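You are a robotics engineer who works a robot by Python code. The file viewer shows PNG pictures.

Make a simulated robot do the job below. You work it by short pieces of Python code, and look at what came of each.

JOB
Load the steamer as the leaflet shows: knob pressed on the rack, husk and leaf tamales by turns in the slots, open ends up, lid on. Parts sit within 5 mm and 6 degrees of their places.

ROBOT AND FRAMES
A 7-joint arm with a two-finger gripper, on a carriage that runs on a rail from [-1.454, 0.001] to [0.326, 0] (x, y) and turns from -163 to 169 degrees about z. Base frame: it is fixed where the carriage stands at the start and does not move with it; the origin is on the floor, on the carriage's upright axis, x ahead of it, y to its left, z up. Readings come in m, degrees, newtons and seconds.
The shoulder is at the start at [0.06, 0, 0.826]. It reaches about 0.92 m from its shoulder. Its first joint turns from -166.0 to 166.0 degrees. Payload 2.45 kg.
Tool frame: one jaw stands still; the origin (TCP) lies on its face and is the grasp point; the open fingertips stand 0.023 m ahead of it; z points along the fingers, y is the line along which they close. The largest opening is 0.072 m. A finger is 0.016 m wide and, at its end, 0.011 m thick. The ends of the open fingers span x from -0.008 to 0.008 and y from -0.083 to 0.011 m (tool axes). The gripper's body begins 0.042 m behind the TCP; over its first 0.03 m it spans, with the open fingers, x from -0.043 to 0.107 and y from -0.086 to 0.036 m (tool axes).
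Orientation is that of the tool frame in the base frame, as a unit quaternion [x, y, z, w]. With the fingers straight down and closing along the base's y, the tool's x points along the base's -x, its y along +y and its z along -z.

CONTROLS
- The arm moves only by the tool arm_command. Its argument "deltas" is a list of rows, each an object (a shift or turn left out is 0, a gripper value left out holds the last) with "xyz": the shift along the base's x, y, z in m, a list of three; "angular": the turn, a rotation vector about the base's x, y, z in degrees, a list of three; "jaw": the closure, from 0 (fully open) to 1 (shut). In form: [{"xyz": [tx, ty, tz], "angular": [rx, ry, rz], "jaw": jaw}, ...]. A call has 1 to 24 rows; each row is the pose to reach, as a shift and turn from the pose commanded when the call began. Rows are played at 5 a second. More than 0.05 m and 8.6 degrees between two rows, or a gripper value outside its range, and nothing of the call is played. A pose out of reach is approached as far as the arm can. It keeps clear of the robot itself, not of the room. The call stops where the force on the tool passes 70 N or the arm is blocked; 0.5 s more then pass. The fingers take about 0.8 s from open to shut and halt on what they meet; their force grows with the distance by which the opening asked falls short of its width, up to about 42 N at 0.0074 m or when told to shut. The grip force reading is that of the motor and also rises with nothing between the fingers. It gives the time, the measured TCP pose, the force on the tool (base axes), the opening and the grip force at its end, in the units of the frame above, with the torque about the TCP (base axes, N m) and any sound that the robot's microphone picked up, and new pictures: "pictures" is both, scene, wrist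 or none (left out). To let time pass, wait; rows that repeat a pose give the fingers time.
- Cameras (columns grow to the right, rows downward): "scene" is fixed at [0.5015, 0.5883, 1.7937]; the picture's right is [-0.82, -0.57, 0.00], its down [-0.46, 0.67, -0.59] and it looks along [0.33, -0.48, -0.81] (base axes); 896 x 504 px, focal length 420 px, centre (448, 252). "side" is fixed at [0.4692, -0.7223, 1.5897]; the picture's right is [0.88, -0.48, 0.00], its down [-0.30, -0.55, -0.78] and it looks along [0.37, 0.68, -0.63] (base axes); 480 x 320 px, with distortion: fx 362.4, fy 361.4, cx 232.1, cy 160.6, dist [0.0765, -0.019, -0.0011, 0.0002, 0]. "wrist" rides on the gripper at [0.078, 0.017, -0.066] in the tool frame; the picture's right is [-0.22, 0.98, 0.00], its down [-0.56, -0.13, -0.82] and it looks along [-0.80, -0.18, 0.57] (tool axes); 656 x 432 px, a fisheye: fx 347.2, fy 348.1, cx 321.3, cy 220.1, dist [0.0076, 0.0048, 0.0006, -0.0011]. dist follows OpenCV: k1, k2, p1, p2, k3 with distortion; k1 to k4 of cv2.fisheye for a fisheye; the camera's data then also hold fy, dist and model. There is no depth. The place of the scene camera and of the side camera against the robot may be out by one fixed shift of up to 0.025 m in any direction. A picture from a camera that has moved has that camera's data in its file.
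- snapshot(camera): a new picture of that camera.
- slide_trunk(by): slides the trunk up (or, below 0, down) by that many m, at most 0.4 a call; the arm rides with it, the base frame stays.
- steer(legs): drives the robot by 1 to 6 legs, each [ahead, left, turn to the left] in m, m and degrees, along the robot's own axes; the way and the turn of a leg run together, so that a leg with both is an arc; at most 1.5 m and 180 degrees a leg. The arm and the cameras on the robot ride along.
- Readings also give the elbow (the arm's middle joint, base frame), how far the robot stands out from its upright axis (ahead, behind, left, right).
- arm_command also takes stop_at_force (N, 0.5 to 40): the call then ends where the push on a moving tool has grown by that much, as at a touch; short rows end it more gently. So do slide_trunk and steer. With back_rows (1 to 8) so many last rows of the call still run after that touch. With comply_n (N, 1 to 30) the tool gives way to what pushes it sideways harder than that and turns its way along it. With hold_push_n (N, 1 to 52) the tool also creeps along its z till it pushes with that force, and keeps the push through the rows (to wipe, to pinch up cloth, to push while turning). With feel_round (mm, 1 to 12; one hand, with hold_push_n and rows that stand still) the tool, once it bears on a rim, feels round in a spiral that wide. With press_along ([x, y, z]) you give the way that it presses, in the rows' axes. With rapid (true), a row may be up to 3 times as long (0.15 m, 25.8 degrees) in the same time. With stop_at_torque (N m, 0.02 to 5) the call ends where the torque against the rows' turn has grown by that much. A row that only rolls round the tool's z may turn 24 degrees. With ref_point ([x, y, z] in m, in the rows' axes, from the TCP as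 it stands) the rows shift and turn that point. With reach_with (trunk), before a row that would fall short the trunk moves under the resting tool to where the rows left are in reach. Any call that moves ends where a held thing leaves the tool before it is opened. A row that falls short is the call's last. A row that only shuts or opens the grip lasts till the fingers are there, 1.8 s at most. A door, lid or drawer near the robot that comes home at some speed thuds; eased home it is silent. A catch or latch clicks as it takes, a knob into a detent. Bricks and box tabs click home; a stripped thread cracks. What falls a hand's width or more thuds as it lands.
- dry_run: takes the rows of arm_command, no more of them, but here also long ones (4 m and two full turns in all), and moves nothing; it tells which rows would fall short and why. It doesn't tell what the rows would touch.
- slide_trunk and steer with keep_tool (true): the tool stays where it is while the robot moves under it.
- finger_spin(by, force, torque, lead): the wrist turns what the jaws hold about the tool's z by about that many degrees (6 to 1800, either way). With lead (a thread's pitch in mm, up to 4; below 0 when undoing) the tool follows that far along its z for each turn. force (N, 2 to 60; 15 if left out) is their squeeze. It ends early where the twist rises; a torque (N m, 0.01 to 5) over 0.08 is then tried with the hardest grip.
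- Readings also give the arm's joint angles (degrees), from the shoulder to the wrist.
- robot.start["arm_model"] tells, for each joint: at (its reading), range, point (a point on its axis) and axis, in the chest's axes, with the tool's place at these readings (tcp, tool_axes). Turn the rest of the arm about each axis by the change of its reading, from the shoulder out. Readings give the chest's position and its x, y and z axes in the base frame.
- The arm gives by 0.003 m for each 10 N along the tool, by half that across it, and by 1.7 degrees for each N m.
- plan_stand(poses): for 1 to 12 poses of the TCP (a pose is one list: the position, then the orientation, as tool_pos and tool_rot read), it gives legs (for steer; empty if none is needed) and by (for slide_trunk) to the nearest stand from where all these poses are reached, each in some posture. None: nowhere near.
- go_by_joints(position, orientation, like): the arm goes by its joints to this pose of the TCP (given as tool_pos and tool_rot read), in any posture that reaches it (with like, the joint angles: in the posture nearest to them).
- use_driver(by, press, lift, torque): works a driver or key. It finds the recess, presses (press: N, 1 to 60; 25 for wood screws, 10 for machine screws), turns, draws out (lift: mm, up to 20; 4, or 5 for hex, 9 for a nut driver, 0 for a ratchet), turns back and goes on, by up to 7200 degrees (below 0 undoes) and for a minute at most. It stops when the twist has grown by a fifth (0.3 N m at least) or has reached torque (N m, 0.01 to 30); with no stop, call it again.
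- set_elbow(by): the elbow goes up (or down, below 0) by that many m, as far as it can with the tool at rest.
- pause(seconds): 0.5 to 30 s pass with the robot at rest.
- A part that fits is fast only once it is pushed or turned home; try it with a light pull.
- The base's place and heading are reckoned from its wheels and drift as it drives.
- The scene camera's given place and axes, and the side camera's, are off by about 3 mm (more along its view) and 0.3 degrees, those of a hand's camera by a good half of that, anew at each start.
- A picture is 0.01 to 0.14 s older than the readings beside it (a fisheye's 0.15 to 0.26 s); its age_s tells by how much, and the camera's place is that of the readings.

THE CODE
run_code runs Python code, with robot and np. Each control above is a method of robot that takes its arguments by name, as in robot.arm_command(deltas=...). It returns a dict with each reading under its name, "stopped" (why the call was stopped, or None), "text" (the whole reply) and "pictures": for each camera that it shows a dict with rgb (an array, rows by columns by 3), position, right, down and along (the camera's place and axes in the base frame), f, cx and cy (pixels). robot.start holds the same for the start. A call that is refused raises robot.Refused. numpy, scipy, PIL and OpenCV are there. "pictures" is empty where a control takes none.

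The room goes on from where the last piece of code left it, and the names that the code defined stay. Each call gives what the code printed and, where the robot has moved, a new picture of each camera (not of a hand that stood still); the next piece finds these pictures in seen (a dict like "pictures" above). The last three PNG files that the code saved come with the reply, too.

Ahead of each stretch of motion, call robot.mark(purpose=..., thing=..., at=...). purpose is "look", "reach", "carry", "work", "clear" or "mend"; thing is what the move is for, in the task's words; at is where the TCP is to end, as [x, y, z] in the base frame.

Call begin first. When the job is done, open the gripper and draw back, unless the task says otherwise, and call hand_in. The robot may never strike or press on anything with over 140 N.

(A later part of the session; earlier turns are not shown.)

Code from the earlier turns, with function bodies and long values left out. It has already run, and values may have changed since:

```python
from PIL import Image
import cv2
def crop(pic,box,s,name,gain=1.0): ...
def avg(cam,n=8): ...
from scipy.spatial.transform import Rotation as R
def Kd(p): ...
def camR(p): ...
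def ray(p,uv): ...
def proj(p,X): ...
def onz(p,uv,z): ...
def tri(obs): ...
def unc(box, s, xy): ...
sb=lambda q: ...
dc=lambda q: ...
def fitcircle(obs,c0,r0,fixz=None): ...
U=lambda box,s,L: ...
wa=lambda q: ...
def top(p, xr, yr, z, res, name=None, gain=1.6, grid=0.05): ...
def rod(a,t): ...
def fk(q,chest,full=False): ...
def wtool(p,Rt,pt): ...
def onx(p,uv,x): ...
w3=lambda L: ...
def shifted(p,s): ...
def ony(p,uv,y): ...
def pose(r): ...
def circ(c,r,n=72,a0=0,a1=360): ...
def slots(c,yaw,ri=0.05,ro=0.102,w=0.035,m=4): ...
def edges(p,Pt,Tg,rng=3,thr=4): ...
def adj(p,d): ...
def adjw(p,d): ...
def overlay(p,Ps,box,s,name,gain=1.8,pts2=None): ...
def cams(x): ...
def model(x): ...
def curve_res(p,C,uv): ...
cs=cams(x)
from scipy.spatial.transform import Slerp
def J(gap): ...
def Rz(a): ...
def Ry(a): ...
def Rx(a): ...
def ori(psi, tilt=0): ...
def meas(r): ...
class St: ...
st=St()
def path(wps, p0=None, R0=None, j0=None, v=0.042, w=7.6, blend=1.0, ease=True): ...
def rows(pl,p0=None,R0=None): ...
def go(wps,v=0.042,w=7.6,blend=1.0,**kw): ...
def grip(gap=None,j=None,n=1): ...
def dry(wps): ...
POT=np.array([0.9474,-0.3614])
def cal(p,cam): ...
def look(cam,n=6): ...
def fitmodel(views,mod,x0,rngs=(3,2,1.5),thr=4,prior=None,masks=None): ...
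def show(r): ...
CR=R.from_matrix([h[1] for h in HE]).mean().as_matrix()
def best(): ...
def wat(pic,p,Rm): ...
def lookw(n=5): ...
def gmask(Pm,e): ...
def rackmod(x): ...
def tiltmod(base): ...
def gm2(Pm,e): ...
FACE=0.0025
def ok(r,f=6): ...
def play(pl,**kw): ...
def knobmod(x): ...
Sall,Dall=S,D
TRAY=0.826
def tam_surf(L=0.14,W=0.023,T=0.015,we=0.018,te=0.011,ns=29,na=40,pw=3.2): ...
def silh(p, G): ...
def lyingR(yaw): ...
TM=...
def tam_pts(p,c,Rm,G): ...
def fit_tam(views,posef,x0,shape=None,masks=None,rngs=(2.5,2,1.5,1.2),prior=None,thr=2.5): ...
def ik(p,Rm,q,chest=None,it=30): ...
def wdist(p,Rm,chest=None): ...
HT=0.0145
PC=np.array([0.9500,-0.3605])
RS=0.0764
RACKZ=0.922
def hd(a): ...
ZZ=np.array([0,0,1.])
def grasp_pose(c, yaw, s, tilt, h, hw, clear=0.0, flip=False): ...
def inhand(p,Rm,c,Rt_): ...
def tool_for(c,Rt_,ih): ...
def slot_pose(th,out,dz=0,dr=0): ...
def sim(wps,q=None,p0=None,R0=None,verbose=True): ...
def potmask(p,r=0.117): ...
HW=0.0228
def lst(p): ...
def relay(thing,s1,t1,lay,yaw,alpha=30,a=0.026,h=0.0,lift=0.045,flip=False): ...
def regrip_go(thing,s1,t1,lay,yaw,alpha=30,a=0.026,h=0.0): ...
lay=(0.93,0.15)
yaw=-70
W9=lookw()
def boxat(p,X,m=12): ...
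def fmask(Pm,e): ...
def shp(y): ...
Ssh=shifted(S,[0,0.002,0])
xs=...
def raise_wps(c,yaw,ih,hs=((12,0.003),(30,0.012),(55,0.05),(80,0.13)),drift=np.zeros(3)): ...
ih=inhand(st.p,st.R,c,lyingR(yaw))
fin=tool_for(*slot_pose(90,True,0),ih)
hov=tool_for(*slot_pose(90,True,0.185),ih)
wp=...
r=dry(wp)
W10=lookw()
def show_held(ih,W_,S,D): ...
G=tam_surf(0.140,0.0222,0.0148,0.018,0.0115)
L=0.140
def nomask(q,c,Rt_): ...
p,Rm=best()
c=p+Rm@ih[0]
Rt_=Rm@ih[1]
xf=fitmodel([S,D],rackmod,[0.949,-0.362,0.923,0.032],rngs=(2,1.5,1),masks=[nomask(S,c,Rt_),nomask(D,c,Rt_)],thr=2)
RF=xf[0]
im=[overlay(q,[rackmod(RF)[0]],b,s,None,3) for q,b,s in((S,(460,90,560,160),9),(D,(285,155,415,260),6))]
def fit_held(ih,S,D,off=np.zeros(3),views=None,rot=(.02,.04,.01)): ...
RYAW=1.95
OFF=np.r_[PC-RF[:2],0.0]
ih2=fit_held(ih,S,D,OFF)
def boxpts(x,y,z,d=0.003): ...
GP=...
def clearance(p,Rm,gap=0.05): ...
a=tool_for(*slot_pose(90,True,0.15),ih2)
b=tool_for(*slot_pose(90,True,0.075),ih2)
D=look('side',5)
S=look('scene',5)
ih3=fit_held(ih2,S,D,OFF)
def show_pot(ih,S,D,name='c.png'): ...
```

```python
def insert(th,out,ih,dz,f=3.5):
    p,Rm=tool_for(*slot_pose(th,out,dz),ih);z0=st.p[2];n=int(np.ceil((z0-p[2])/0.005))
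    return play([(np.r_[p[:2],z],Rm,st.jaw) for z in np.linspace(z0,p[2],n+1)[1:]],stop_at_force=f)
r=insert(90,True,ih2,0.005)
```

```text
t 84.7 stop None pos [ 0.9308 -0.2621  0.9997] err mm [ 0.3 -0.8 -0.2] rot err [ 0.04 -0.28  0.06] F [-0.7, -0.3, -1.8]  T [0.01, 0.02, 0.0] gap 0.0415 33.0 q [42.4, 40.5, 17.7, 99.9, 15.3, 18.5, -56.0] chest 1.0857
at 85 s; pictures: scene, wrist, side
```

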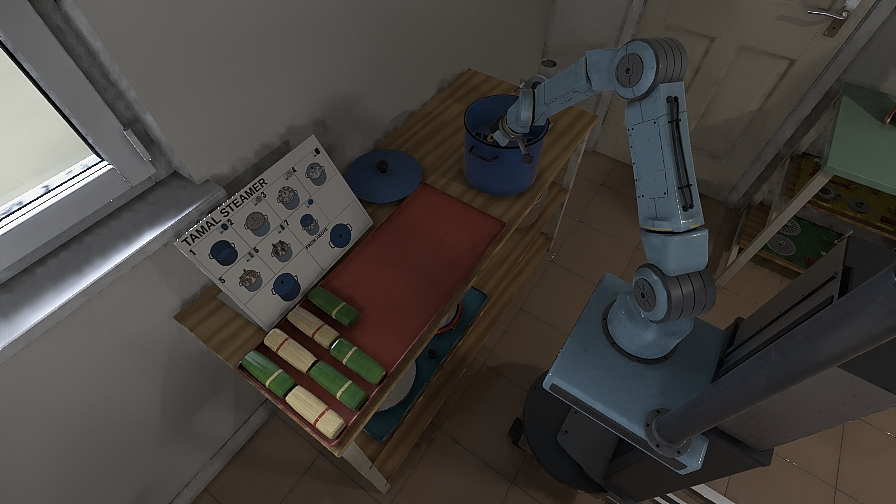

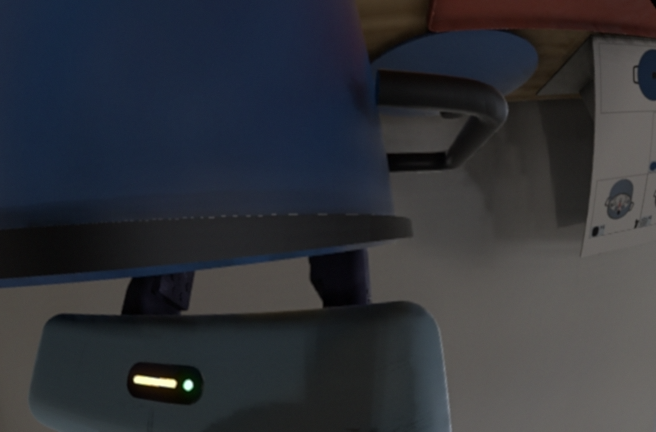

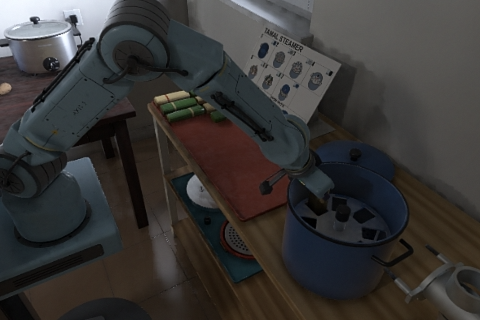

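```python
def release(thing,gap=0.056):
    robot.mark(purpose="clear",thing=thing,at=lst(np.r_[st.p[:2],1.09]))
    return play([(st.p,st.R,J(0.046)),(st.p,st.R,J(0.048)),(st.p,st.R,J(gap))])
def hover(name,thing,s1,t1,mid=None,h=0.04,flip=False,hh=-0.008):
    v=TM[name];g=grasp_pose(v,v[2],s1,t1,hh,HW,0.004,flip)
    wp=[(np.r_[st.p[:2],1.10],st.R,None,0.7)]+(mid or [])+[(g[0]+0.12*ZZ,g[1],J(0.056)),(g[0]+h*ZZ,g[1],None,0.6)]
    sim(wp);r=dry(wp+[g]);assert 'every row' in r['text']
    return wp,g
def show_tray(names):
    W_=lookw();overlay(W_,[tam_pts(W_,np.r_[TM[k][:2],TRAY+HT],lyingR(TM[k][2]),G)[0] for k in names],(60,0,616,300),2.8,'a.png',1.8);return W_
TRAY=0.8245
wp,g=hover('F2',"husk tamale",-0.025,-20,mid=[(np.array([0.95,-0.12,1.10]),ori(90,-26),None)],hh=-0.007)
release("husk tamale")
robot.mark(purpose="reach",thing="husk tamale",at=lst(g[0]));go(wp)
W_=show_tray(['F2','F1','F3','N2','N3','F4']);D=look('side',5);S=look('scene',5)
def show_slots(S,D,ths,name='c.png'):
    im=[]
    for q,b,s in((S,(455,70,565,170),7.8),(D,(280,135,420,265),6)):
        q2=shifted(q,OFF);X=[rackmod(RF)[0]+OFF]+[tam_pts(q2,*slot_pose(t,True),G)[0] for t in ths]
        X=[x[potmask(q2,0.119)(x,None)&(x[:,2]>0.92)] for x in X];im.append(overlay(q2,[x for x in X if len(x)],b,s,None,2.6))
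    Image.fromarray(np.hstack(im)).save(name)
show_slots(S,D,[90])
```

```text
[ 0.931 -0.262  1.1  ] q [ 40  32  14  94   9  34 -54] step 5 err 0.0000 wd 0.555
[ 0.95 -0.12  1.1 ] q [ 18  28   6 100  -2  32 -27] step 7 err 0.0000 wd 0.533
[1.006 0.426 0.974] q [-40  66  -9  44 -22  64  22] step 13 err 0.0000 wd 0.706
[1.006 0.426 0.894] q [-40  72  -8  45 -20  55  27] step 5 err 0.0000 wd 0.704
every row is in reach
t 85.9 stop None pos [ 0.9308 -0.2619  0.9999] err mm [ 0.2 -0.3 -0. ] rot err [ 0.02 -0.28  0.12] F [0.5, -0.1, 0.1] [-0.15, 0.16, -0.44] T [0.01, 0.02, 0.03] gap 0.0558 0.1 q [42.4, 40.5, 17.7, 99.9, 15.3, 18.5, -56.0] chest 1.0857
t 92.0 stop None pos [1.0049 0.4279 0.8944] err mm [-1.   1.8  0.8] rot err [ 0.08 -0.2  -0.03] F [0.6, 0.8, 0.1]  T [0.02, -0.02, 0.05] gap 0.0558 0.0 q [-43.2, 72.6, -17.4, 45.1, -9.3, 55.0, 22.0] chest 1.0857
at 92 s; pictures: scene, wrist, side, a.png, c.png
```

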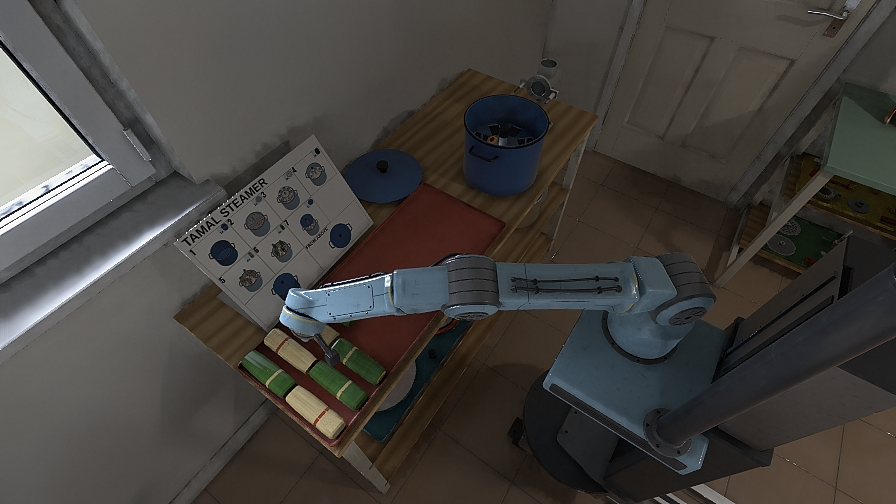

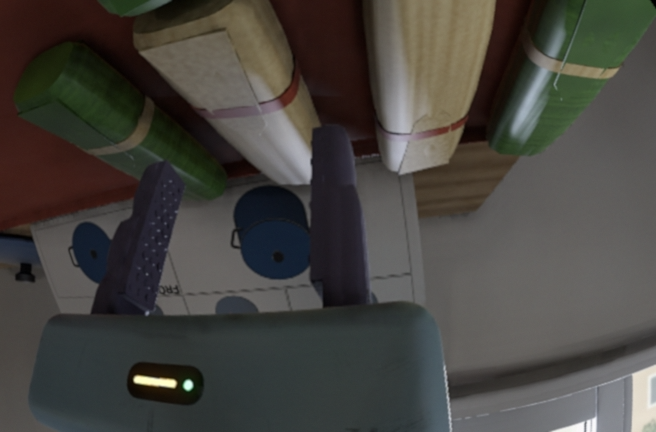

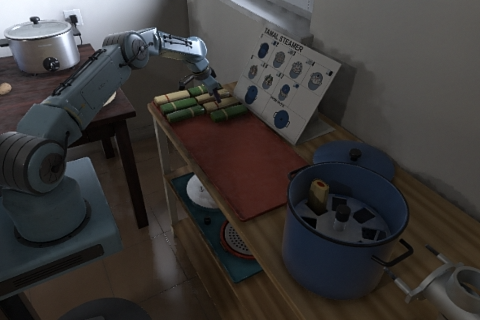

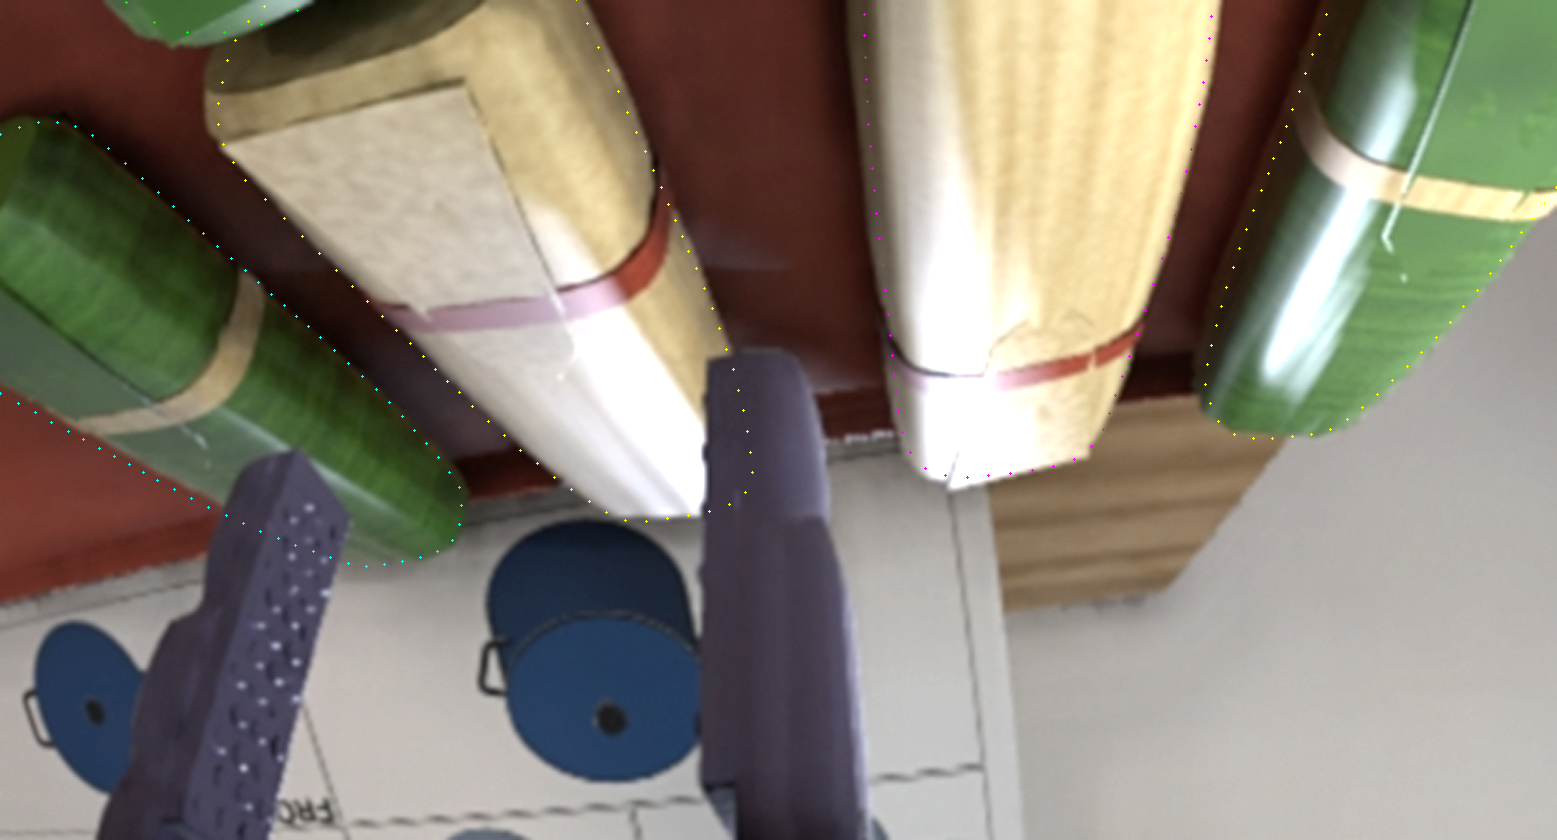

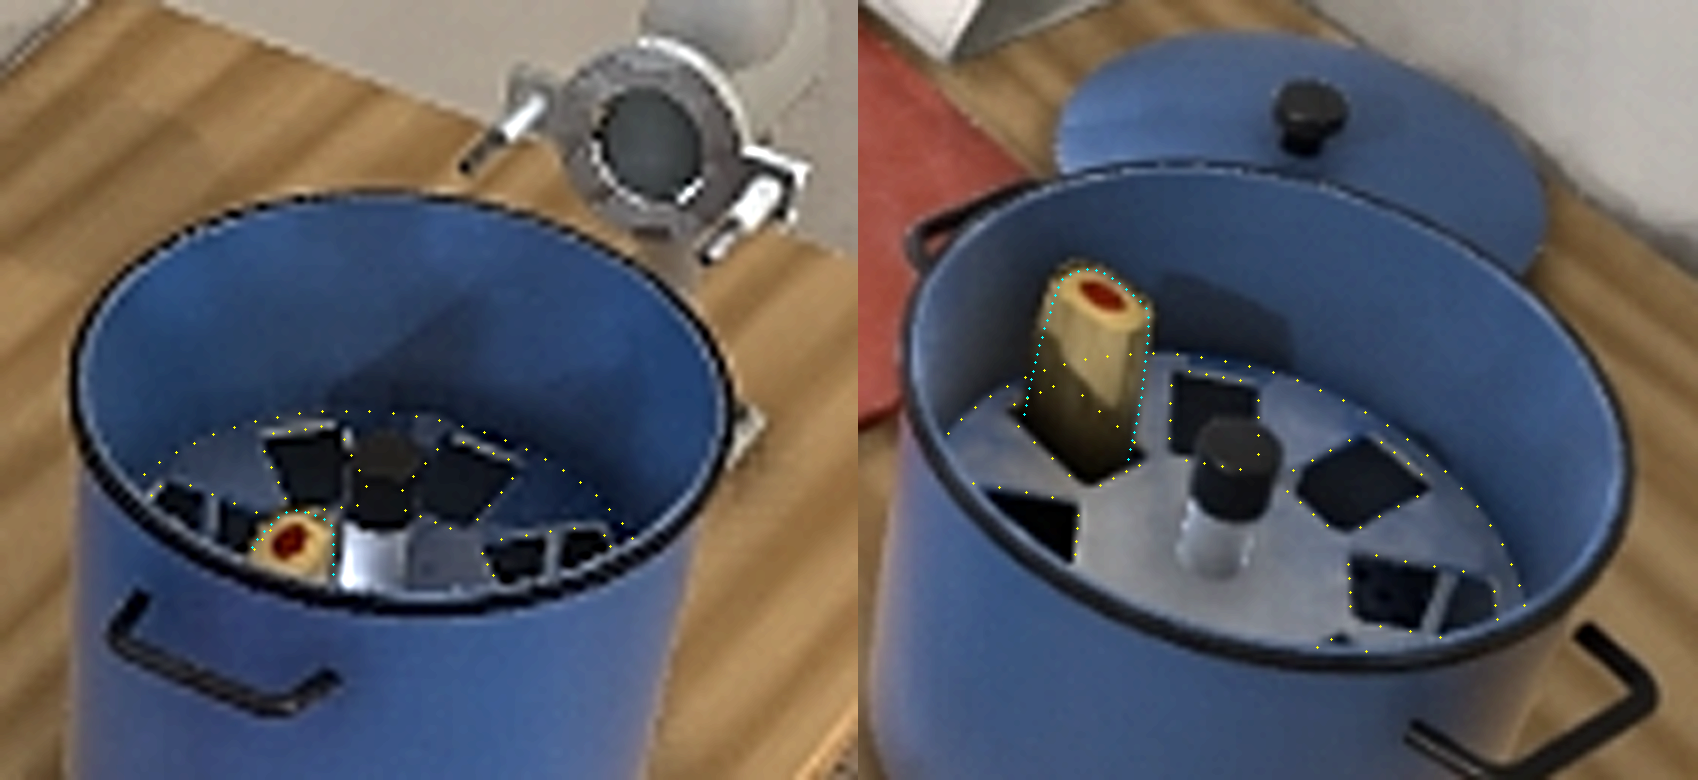

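```python
G=tam_surf(0.140,0.0222,0.0148,0.0188,0.0125)
for k in('F1','F2','F3','F4'): TM[k][1]-=0.0008
def plan2(lay,yaw,th,out,alpha=30,a=0.026,h=0.0):
    g2=grasp_pose(lay,yaw,L/2-a,90-alpha,h,0.021);c=np.r_[lay,TRAY+HT];ih=inhand(*g2,c,lyingR(yaw))
    return g2,c,ih
def carry_wps(c,yaw,ih,th,out,drift=(0.02,-0.14,0),mid=(0.965,-0.08,1.185),fm=0.4,dpsi=0,dr=0,dz=0.18):
    wp=raise_wps(c,yaw,ih,drift=np.array(drift));cs_,Rs=slot_pose(th,out,dz,dr);hov=tool_for(cs_,Rz(dpsi)@Rs,ih)
    Ru=tool_for(c,rod(np.cross(hd(yaw),ZZ),np.pi/2)@lyingR(yaw),ih)[1]
    Rm=Slerp([0,1],R.from_matrix([Ru,hov[1]]))(fm).as_matrix()
    d=np.array(mid)-hov[0];d[2]=0;d/=np.linalg.norm(d)
    return wp+[(np.array(mid),Rm,None,0.9),(hov[0]+0.025*d+0.01*ZZ,hov[1],None,0.9),(hov[0],hov[1],None,0.6)]
v=TM['F2'];s1,t1=-0.025,-20;lay=(0.95,0.04);yaw=72
g1=grasp_pose(v,v[2],s1,t1,-0.007,HW);gb=grasp_pose(lay,yaw,s1,t1,-0.007,HW);g2,c,ih=plan2(lay,yaw,180,True)
wp=[g1,(g1[0]+0.045*ZZ,g1[1]),gb,g2]+carry_wps(c,yaw,ih,180,True,drift=(0,-0.02,0),mid=(0.90,-0.12,1.185),dpsi=-8)+[tool_for(*slot_pose(180,True,d),ih) for d in(0.1,0.005)]
sim(wp);r=dry(wp)
```

```text
[1.006 0.421 0.854] q [-43  76 -17  45  -8  51  23] step 4 err 0.0000 wd 0.704
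[1.006 0.421 0.899] q [-43  71 -17  47  -9  55  21] step 2 err 0.0000 wd 0.701
[0.916 0.017 0.854] q [ 25  57  29 103 -18  24 -76] step 15 err 0.0000 wd 0.520
[0.947 0.108 0.85 ] q [-27  78 -10  56 -69 110 -73] step 11 err 0.0000 wd 0.680
[0.945 0.1   0.881] q [-23  68  -5  68 -60  96 -65] step 8 err 0.0000 wd 0.651
[0.938 0.076 0.926] q [-16  55   0  82 -49  76 -61] step 7 err 0.0000 wd 0.605
[0.923 0.024 0.999] q [  1  39   8  94 -28  57 -74] step 6 err 0.0000 wd 0.555
[ 0.905 -0.042  1.091] q [  24   30   18   97   -2   60 -105] step 8 err 0.0000 wd 0.543
[ 0.9   -0.12   1.185] q [  37   29   21   84   -4   86 -127] step 9 err 0.0000 wd 0.597
[ 0.854 -0.348  1.183] q [  52   45   21   54  -30  121 -161] step 8 err 0.0000 wd 0.686
[ 0.849 -0.372  1.173] q [  53   48   20   50  -33  124 -164] step 4 err 0.0000 wd 0.695
[ 0.851 -0.375  1.093] q [  53   53   21   55  -32  115 -168] step 5 err 0.0000 wd 0.684
[ 0.851 -0.375  0.998] q [  54   58   21   62  -26   99 -163] step 6 err 0.0000 wd 0.667
every row is in reach
at 92 s; pictures: scene, wrist, side
```

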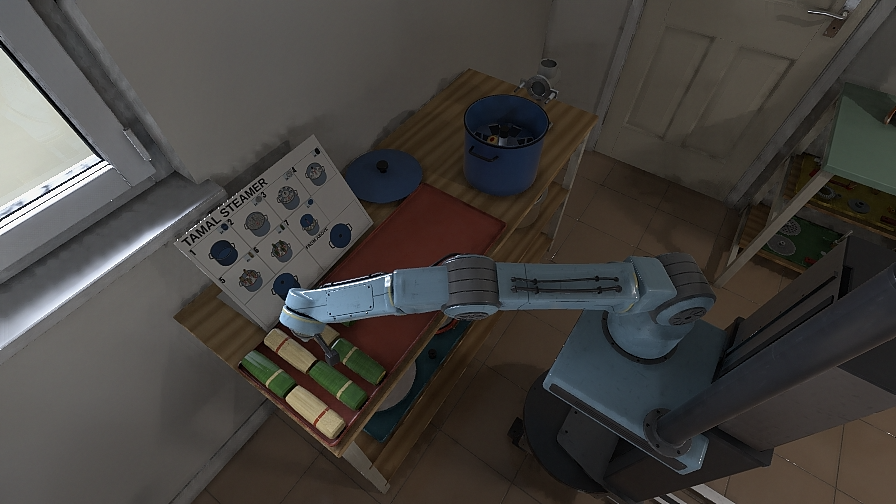

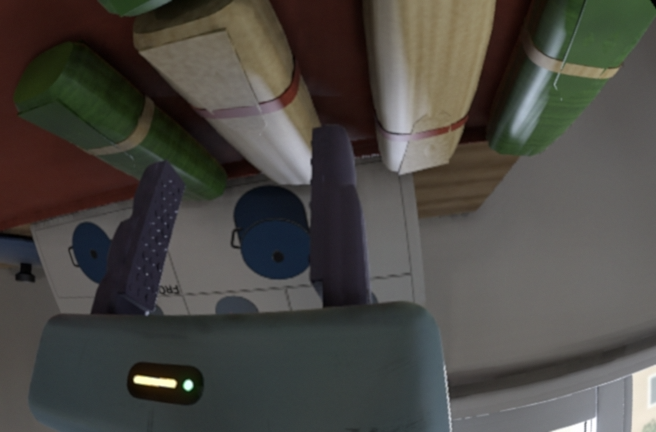

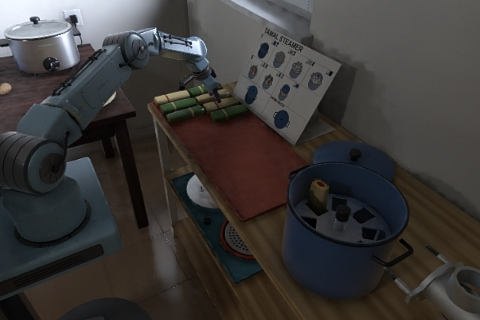

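```python
print('grinder bolt',tri([(cs[1],unc((270,130),5,(573,690))),(cs[0],unc((440,50),6,(637,317)))]),tri([(cs[1],unc((270,130),5,(783,578))),(cs[0],unc((440,50),6,(450,247)))]))
def pick(name,s1,t1,hh=-0.007,flip=False,gap=0.040):
    v=TM[name];ga=grasp_pose(v,v[2],s1,t1,hh,HW,0.0035,flip);g1=grasp_pose(v,v[2],s1,t1,hh,HW,0.0,flip)
    ok(go([(ga[0]+0.02*ZZ,ga[1],None,0.35),(g1[0],g1[1],J(0.052),0.3)],blend=0.4))
    r=grip(gap);assert 0.042<r['finger_gap']<0.048
def show_lay(lay,yaw):
    W_=lookw();S=look('scene',4);c=np.r_[lay,TRAY+HT]
    xs=fit_tam([W_,shifted(S,[0,0.002,-0.0015])],lambda y:(np.r_[y[:2],TRAY+HT],lyingR(np.degrees(y[2]))),np.r_[lay,np.radians(yaw)],masks=[lambda Pm,e:~((e[:,0]>303)&(e[:,1]>118)),None],prior=np.array([.005,.005,.03]))
    d=xs[0][:2]-lay;print('lay fit along/across mm',d@hd(yaw)[:2]*1000,d@hd(yaw+90)[:2]*1000,np.degrees(xs[0][2])-yaw,xs[1:])
    c=np.r_[xs[0][:2],TRAY+HT];overlay(W_,[tam_pts(W_,c,lyingR(np.degrees(xs[0][2])),G)[0]],(60,0,460,300),2,'a.png',1.8);return c
pick('F2',s1,t1)
relay("husk tamale",s1,t1,lay,yaw,lift=0.05)
regrip_go("husk tamale",s1,t1,lay,yaw,h=0.0005)
c=show_lay(lay,yaw)
```

```text
grinder bolt (array([ 0.8953, -0.5188,  1.0078]), [0.0005, 0.0005]) (array([ 1.0046, -0.5201,  1.0064]), [0.0002, 0.0002])
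t 93.2 stop None pos [1.0064 0.422  0.8533] err mm [ 0.4  0.7 -0.4] rot err [ 0.07 -0.11 -0.05] F [0.2, -0.8, 0.0]  T [0.0, 0.01, -0.02] gap 0.0524 0.0 q [-42.6, 75.9, -16.9, 45.1, -8.3, 51.1, 23.5] chest 1.0857
t 94.1 stop None pos [1.0059 0.4223 0.8531] err mm [-0.1  0.8 -0.4] rot err [ 0.08 -0.07 -0.08] F [-0.2, -0.7, 0.3] [0.25, -0.51, 0.0] T [0.02, 0.01, 0.01] gap 0.0454 32.4 q [-42.7, 75.9, -16.9, 45.1, -8.3, 51.2, 23.6] chest 1.0857
t 97.6 stop None pos [0.916  0.0157 0.8546] err mm [ 0.2 -0.9  0.6] rot err [-0.04 -0.08  0.16] F [0.6, -0.4, -1.9]  T [-0.04, 0.04, 0.0] gap 0.0454 25.5 q [27.6, 58.2, 33.5, 102.7, -29.0, 25.6, -67.1] chest 1.0857
t 98.2 stop None pos [0.9159 0.0156 0.8548] err mm [ 0.1 -0.7  0.6] rot err [-0.13 -0.15  0.14] F [-0.2, -0.3, 0.1] [-0.28, -0.2, -0.6] T [0.01, 0.0, -0.01] gap 0.0577 0.0 q [27.6, 58.2, 33.5, 102.7, -29.0, 25.6, -67.1] chest 1.0857
t 101.1 stop None pos [0.9457 0.1085 0.851 ] err mm [ 0.  -0.1 -0. ] rot err [-0.03 -0.02 -0.03] F [-0.1, 0.4, 0.2]  T [-0.06, -0.05, 0.02] gap 0.0548 0.1 q [-29.3, 78.0, -14.8, 56.8, -63.1, 108.1, -74.0] chest 1.0857
lay fit along/across mm -3.833981646381584 0.6409518697615161 0.18985567570689454 (0.48, [45, 52])
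at 101 s; pictures: scene, wrist, side, a.png
```

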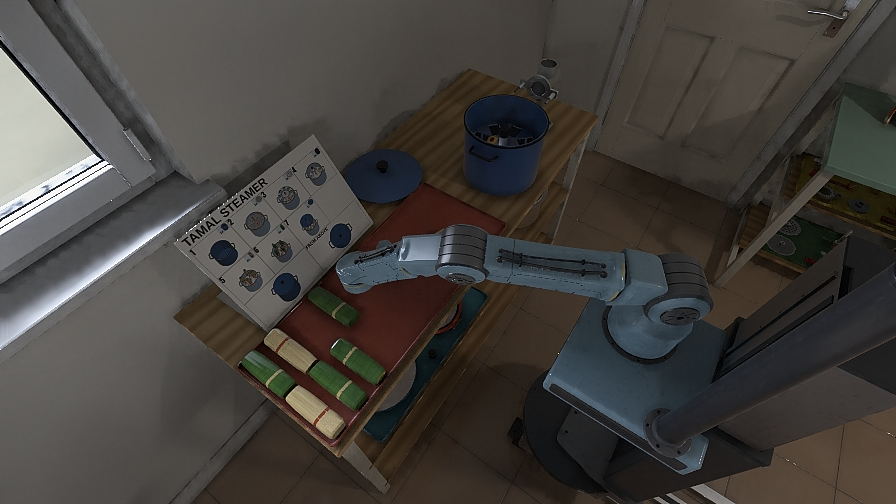

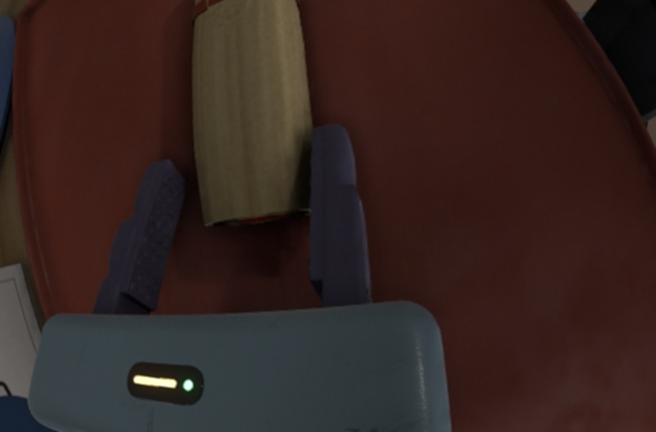

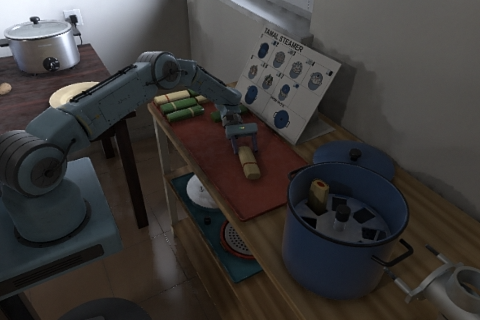

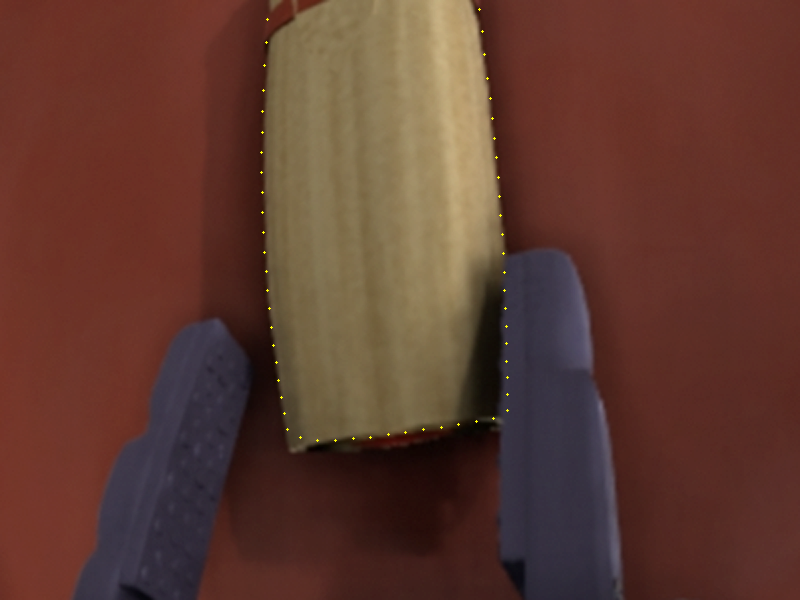

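```python
def grip2(c,yaw,alpha=30,a=0.025,h=0.0005,gap=0.035):
    g=grasp_pose(c,yaw,L/2-a,90-alpha,h,0.021)
    r=play([(g[0],g[1],J(0.048)),(g[0],g[1],J(gap))]);assert 0.038<r['finger_gap']<0.046
    p,Rm=best();ih=inhand(p,Rm,c,lyingR(yaw));ih[0][1]=-(r['finger_gap']/2+FACE);return ih,st.p+st.R@ih[0]
ih,c=grip2(c,yaw)
th,out=180,True
wp=carry_wps(c,yaw,ih,th,out,drift=(0,-0.02,0),mid=(0.90,-0.12,1.185),dpsi=-6)
fin=tool_for(*slot_pose(th,out,0.005),ih);r=dry(wp+[fin]);assert 'every row' in r['text']
robot.mark(purpose="carry",thing="husk tamale",at=lst(fin[0]));go(wp)
W_=lookw();D=look('side',5);S=look('scene',5)
ih2=fit_held(ih,S,D,OFF);show_held(ih2,W_,shifted(S,OFF),shifted(D,OFF))
```

```text
t 101.9 stop None pos [0.9456 0.1057 0.8511] err mm [-0.4  0.1  0.1] rot err [-0.04 -0.02 -0.07] F [0.0, -1.0, -0.5]  T [0.03, 0.01, -0.01] gap 0.0413 33.4 q [-29.1, 77.8, -14.9, 57.2, -63.1, 107.7, -73.8] chest 1.0857
every row is in reach
t 108.0 stop None pos [ 0.8499 -0.3733  1.1737] err mm [ 0.1  0.1 -0.2] rot err [ 0.03 -0.    0.09] F [0.4, -0.1, -1.8]  T [0.0, 0.02, 0.01] gap 0.0413 33.0 q [56.6, 50.7, 31.1, 47.9, -42.1, 126.2, -163.0] chest 1.0857
fit [-0.5  1.  -3.2] own axes [-1.  -0.5 -3.2] [ 0.7 -1.3] 0.3 [50, 46] bottom [ 0.8746 -0.3647  1.0358] pred [ 0.8737 -0.3629  1.0389]
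at 108 s; pictures: scene, wrist, side, a.png, b.png
```

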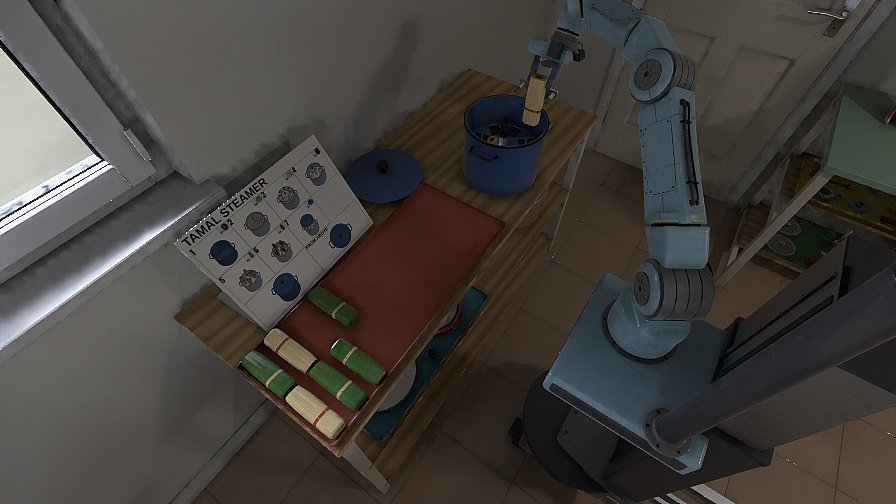

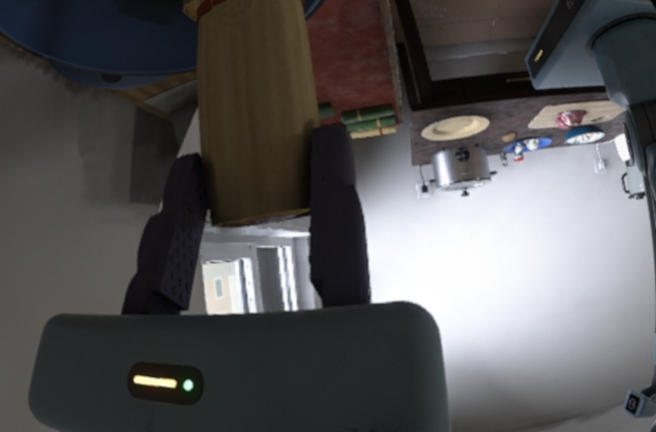

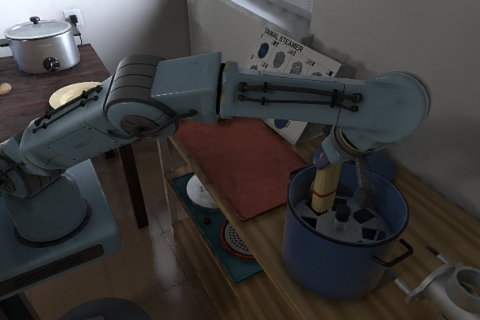

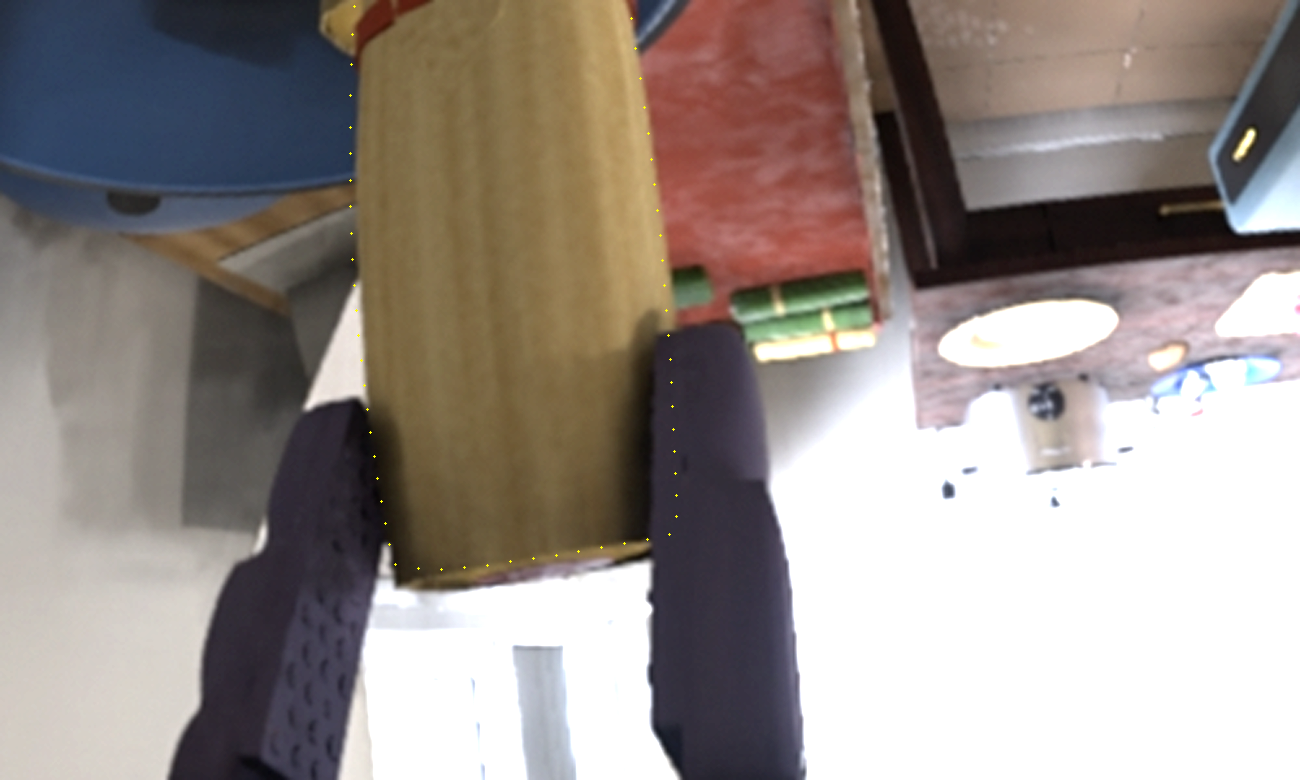

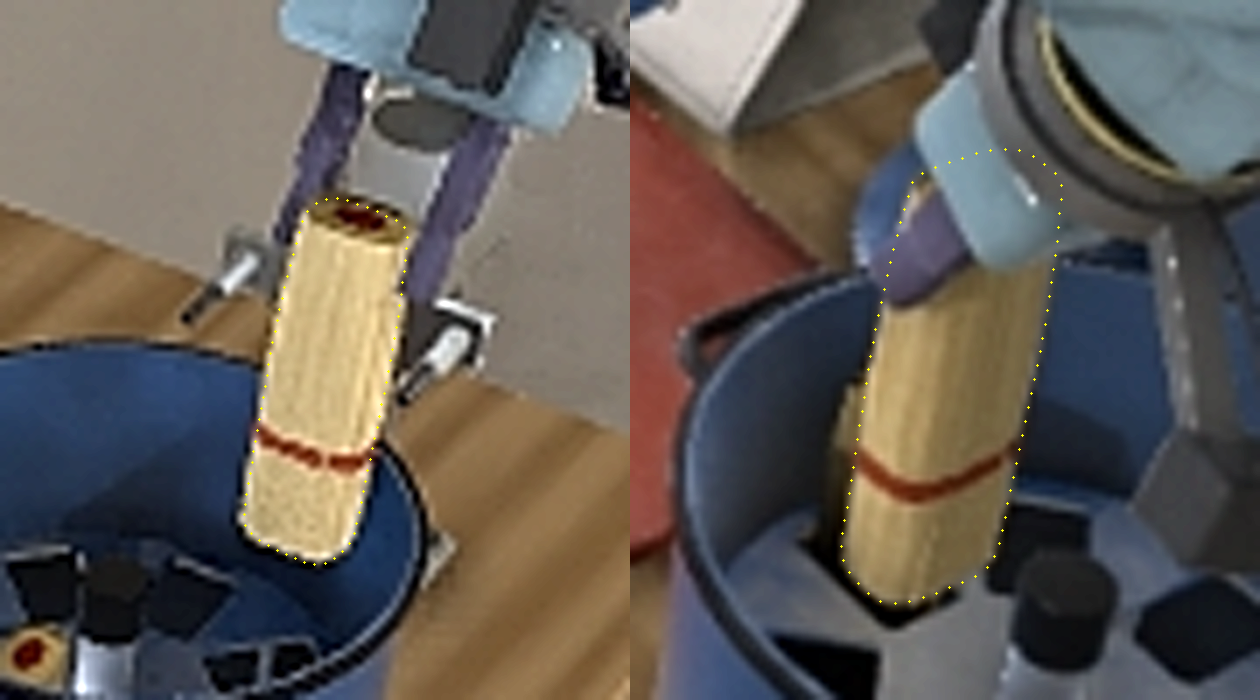

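```python
def lowest(th,out,ih,margin=1.2):
    for dz in np.arange(0.001,0.05,0.001):
        cl=clearance(*tool_for(*slot_pose(th,out,dz),ih),gap=0.042)
        if min(v for k,v in cl.items() if k not in('fixed','moving'))>=margin: print('dz',round(dz,4),cl);return dz
def put(th,out,ih,margin=1.2,pre=0.15,dr=0):
    dz=lowest(th,out,ih,margin)
    a=tool_for(*slot_pose(th,out,pre,dr),ih);b=tool_for(*slot_pose(th,out,0.074),ih);f=tool_for(*slot_pose(th,out,dz),ih)
    assert 'every row' in dry([a,b,f])['text']
    ok(go([(a[0],a[1],None,0.6),(b[0],b[1],None,0.6)],blend=0.6))
    pm,Rm=meas(st.last);assert np.linalg.norm(pm-st.p)<0.003
    return insert(th,out,ih,dz)
r=ok(put(th,out,ih2))
s1,t1=-0.015,-20
wp,g=hover('N4',"husk tamale",s1,t1,mid=[(np.array([0.87,-0.12,1.10]),ori(155,-26),None),(np.array([0.885,0.25,1.04]),ori(115,-22),None)],hh=-0.007)
release("husk tamale")
robot.mark(purpose="reach",thing="husk tamale",at=lst(g[0]));go(wp)
W_=show_tray(['N4','F1','F3','N2','N3','F4']);D=look('side',5);S=look('scene',5);show_slots(S,D,[90,180])
```

```text
dz 0.003 {'body': 1.9, 'block': 28.5, 'cam': 25.5, 'fixed': 4.9, 'arm': 19.3, 'moving': 50.7}
every row is in reach
t 109.5 stop None pos [ 0.853  -0.3775  1.0714] err mm [ 1.2 -0.2  0.3] rot err [ 0.19  0.19 -0.05] F [-0.8, -0.5, -0.9]  T [-0.04, 0.01, -0.01] gap 0.0413 33.0 q [57.4, 57.0, 31.6, 54.6, -39.3, 114.2, -163.2] chest 1.0857
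t 113.4 stop stopped in row 15: the force on the tool changed by as much as was asked; the commanded pose now lies on the row's line, as far along as the tool got pos [ 0.8524 -0.3768  1.0005] err mm [0.6 0.5 0. ] rot err [0.13 0.19 0.  ] F [0.8, 0.8, -0.9]  T [-0.05, -0.01, 0.01] gap 0.0413 32.9 q [58.1, 61.1, 31.4, 59.4, -35.7, 102.8, -159.2] chest 1.0857
Traceback (most recent call last):
  File "code41", line 13, in <module>
    r=ok(put(th,out,ih2))
  File "code20", line 5, in ok
    if r['stopped'] or np.linalg.norm(r['wrist_force'])>f: raise RuntimeError('unexpected contact')
                                                           ^^^^^^^^^^^^^^^^^^^^^^^^^^^^^^^^^^^^^^^^
RuntimeError: unexpected contact
at 113 s; pictures: scene, wrist, side
```

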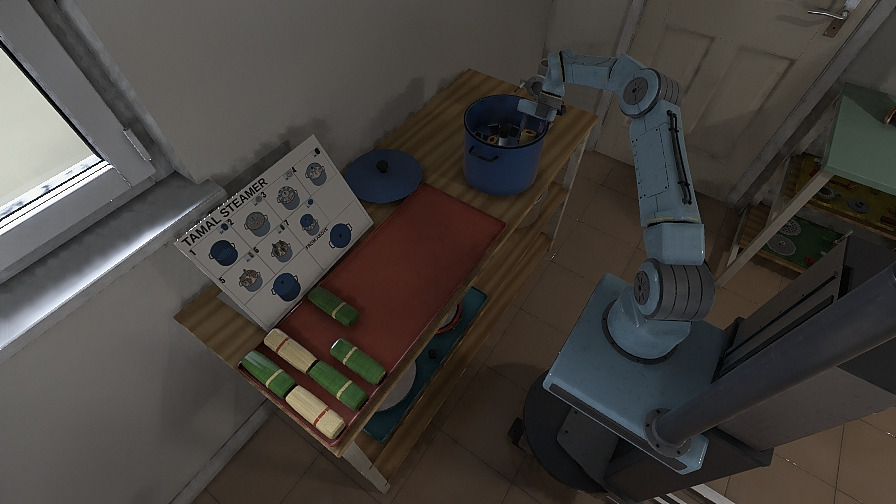

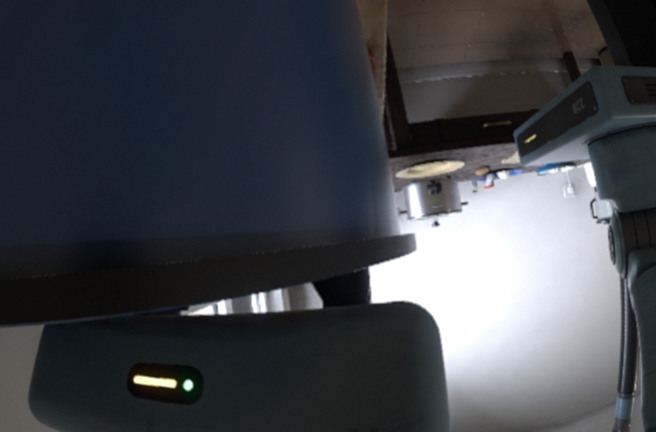

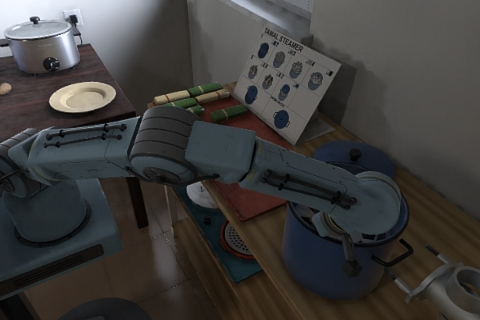

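```python
def put(th,out,ih,margin=2.0,pre=0.15,dr=0):
    dz=lowest(th,out,ih,margin)
    a=tool_for(*slot_pose(th,out,pre,dr),ih);b=tool_for(*slot_pose(th,out,0.074),ih);f=tool_for(*slot_pose(th,out,dz),ih)
    assert 'every row' in dry([a,b,f])['text']
    ok(go([(a[0],a[1],None,0.6),(b[0],b[1],None,0.6)],blend=0.6))
    pm,Rm=meas(st.last);assert np.linalg.norm(pm-st.p)<0.003
    r=insert(th,out,ih,dz)
    assert st.p[2]-f[0][2]<0.004,'stopped high'
    return r
s1,t1=-0.015,-20
wp,g=hover('N4',"husk tamale",s1,t1,mid=[(np.array([0.87,-0.12,1.10]),ori(155,-26),None),(np.array([0.885,0.25,1.04]),ori(115,-22),None)],hh=-0.007)
```

```text
[ 0.852 -0.377  1.1  ] q [  57   56   31   52  -41  120 -166] step 6 err 0.0000 wd 0.691
[ 0.87 -0.12  1.1 ] q [  46   30   33  102   -2   59 -107] step 13 err 0.0000 wd 0.524
[0.885 0.25  1.04 ] q [-24  31   3 105 -13  26   0] step 14 err 0.0000 wd 0.508
[0.866 0.569 0.974] q [-57  67 -12  41 -26  71  38] step 16 err 0.0000 wd 0.711
[0.866 0.569 0.894] q [-57  73 -11  43 -24  62  43] step 5 err 0.0000 wd 0.708
every row is in reach
at 113 s; pictures: scene, wrist, side
```

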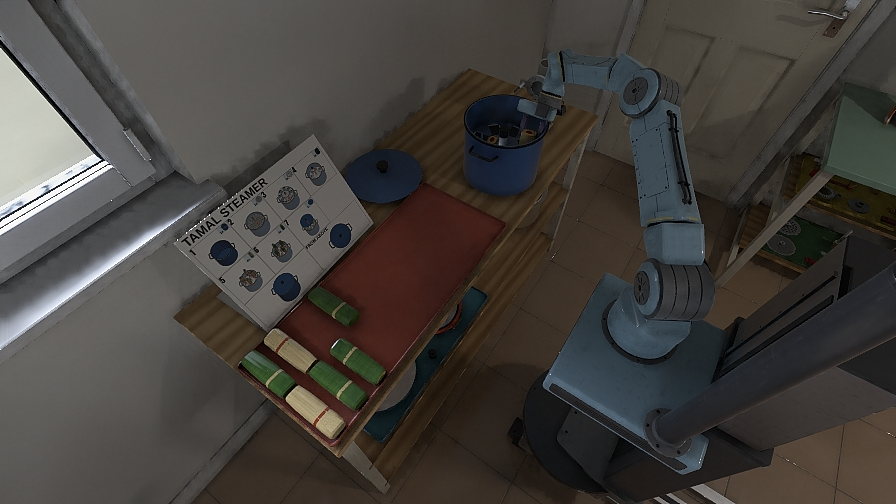

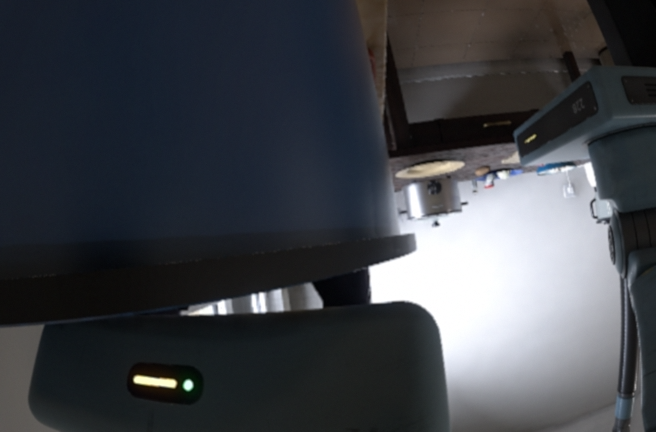

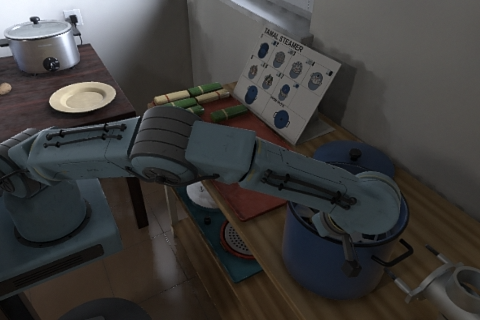

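```python
release("husk tamale")
robot.mark(purpose="reach",thing="husk tamale",at=lst(g[0]));go(wp)
W_=show_tray(['N4','F1','F3','N2','N3','F4']);D=look('side',5);S=look('scene',5);show_slots(S,D,[90,180])
WN4=W_
a=top(Sall,(0.79,1.14),(0.50,0.61),0.834,0.0004,grid=0.02);b=top(W_,(0.79,1.14),(0.50,0.61),0.834,0.0004,grid=0.02)
Image.fromarray(np.hstack([a,b])).save('b.png')
```

```text
t 114.6 stop None pos [ 0.8518 -0.3771  1.0011] err mm [-0.2  0.1  0.7] rot err [ 0.18  0.21 -0.05] F [-0.1, 0.1, 0.1] [-0.1, 0.07, -0.2] T [0.0, 0.01, 0.0] gap 0.0563 0.1 q [58.1, 61.1, 31.4, 59.3, -35.7, 103.0, -159.2] chest 1.0857
t 121.7 stop None pos [0.8655 0.5683 0.8933] err mm [-0.9 -0.3 -0.3] rot err [-0.21  0.09  0.1 ] F [0.0, -0.2, -0.8]  T [-0.04, 0.06, -0.02] gap 0.0563 0.0 q [-61.7, 74.9, -26.2, 42.2, -6.7, 63.1, 35.3] chest 1.0857
at 122 s; pictures: scene, wrist, side, a.png, c.png, b.png
```

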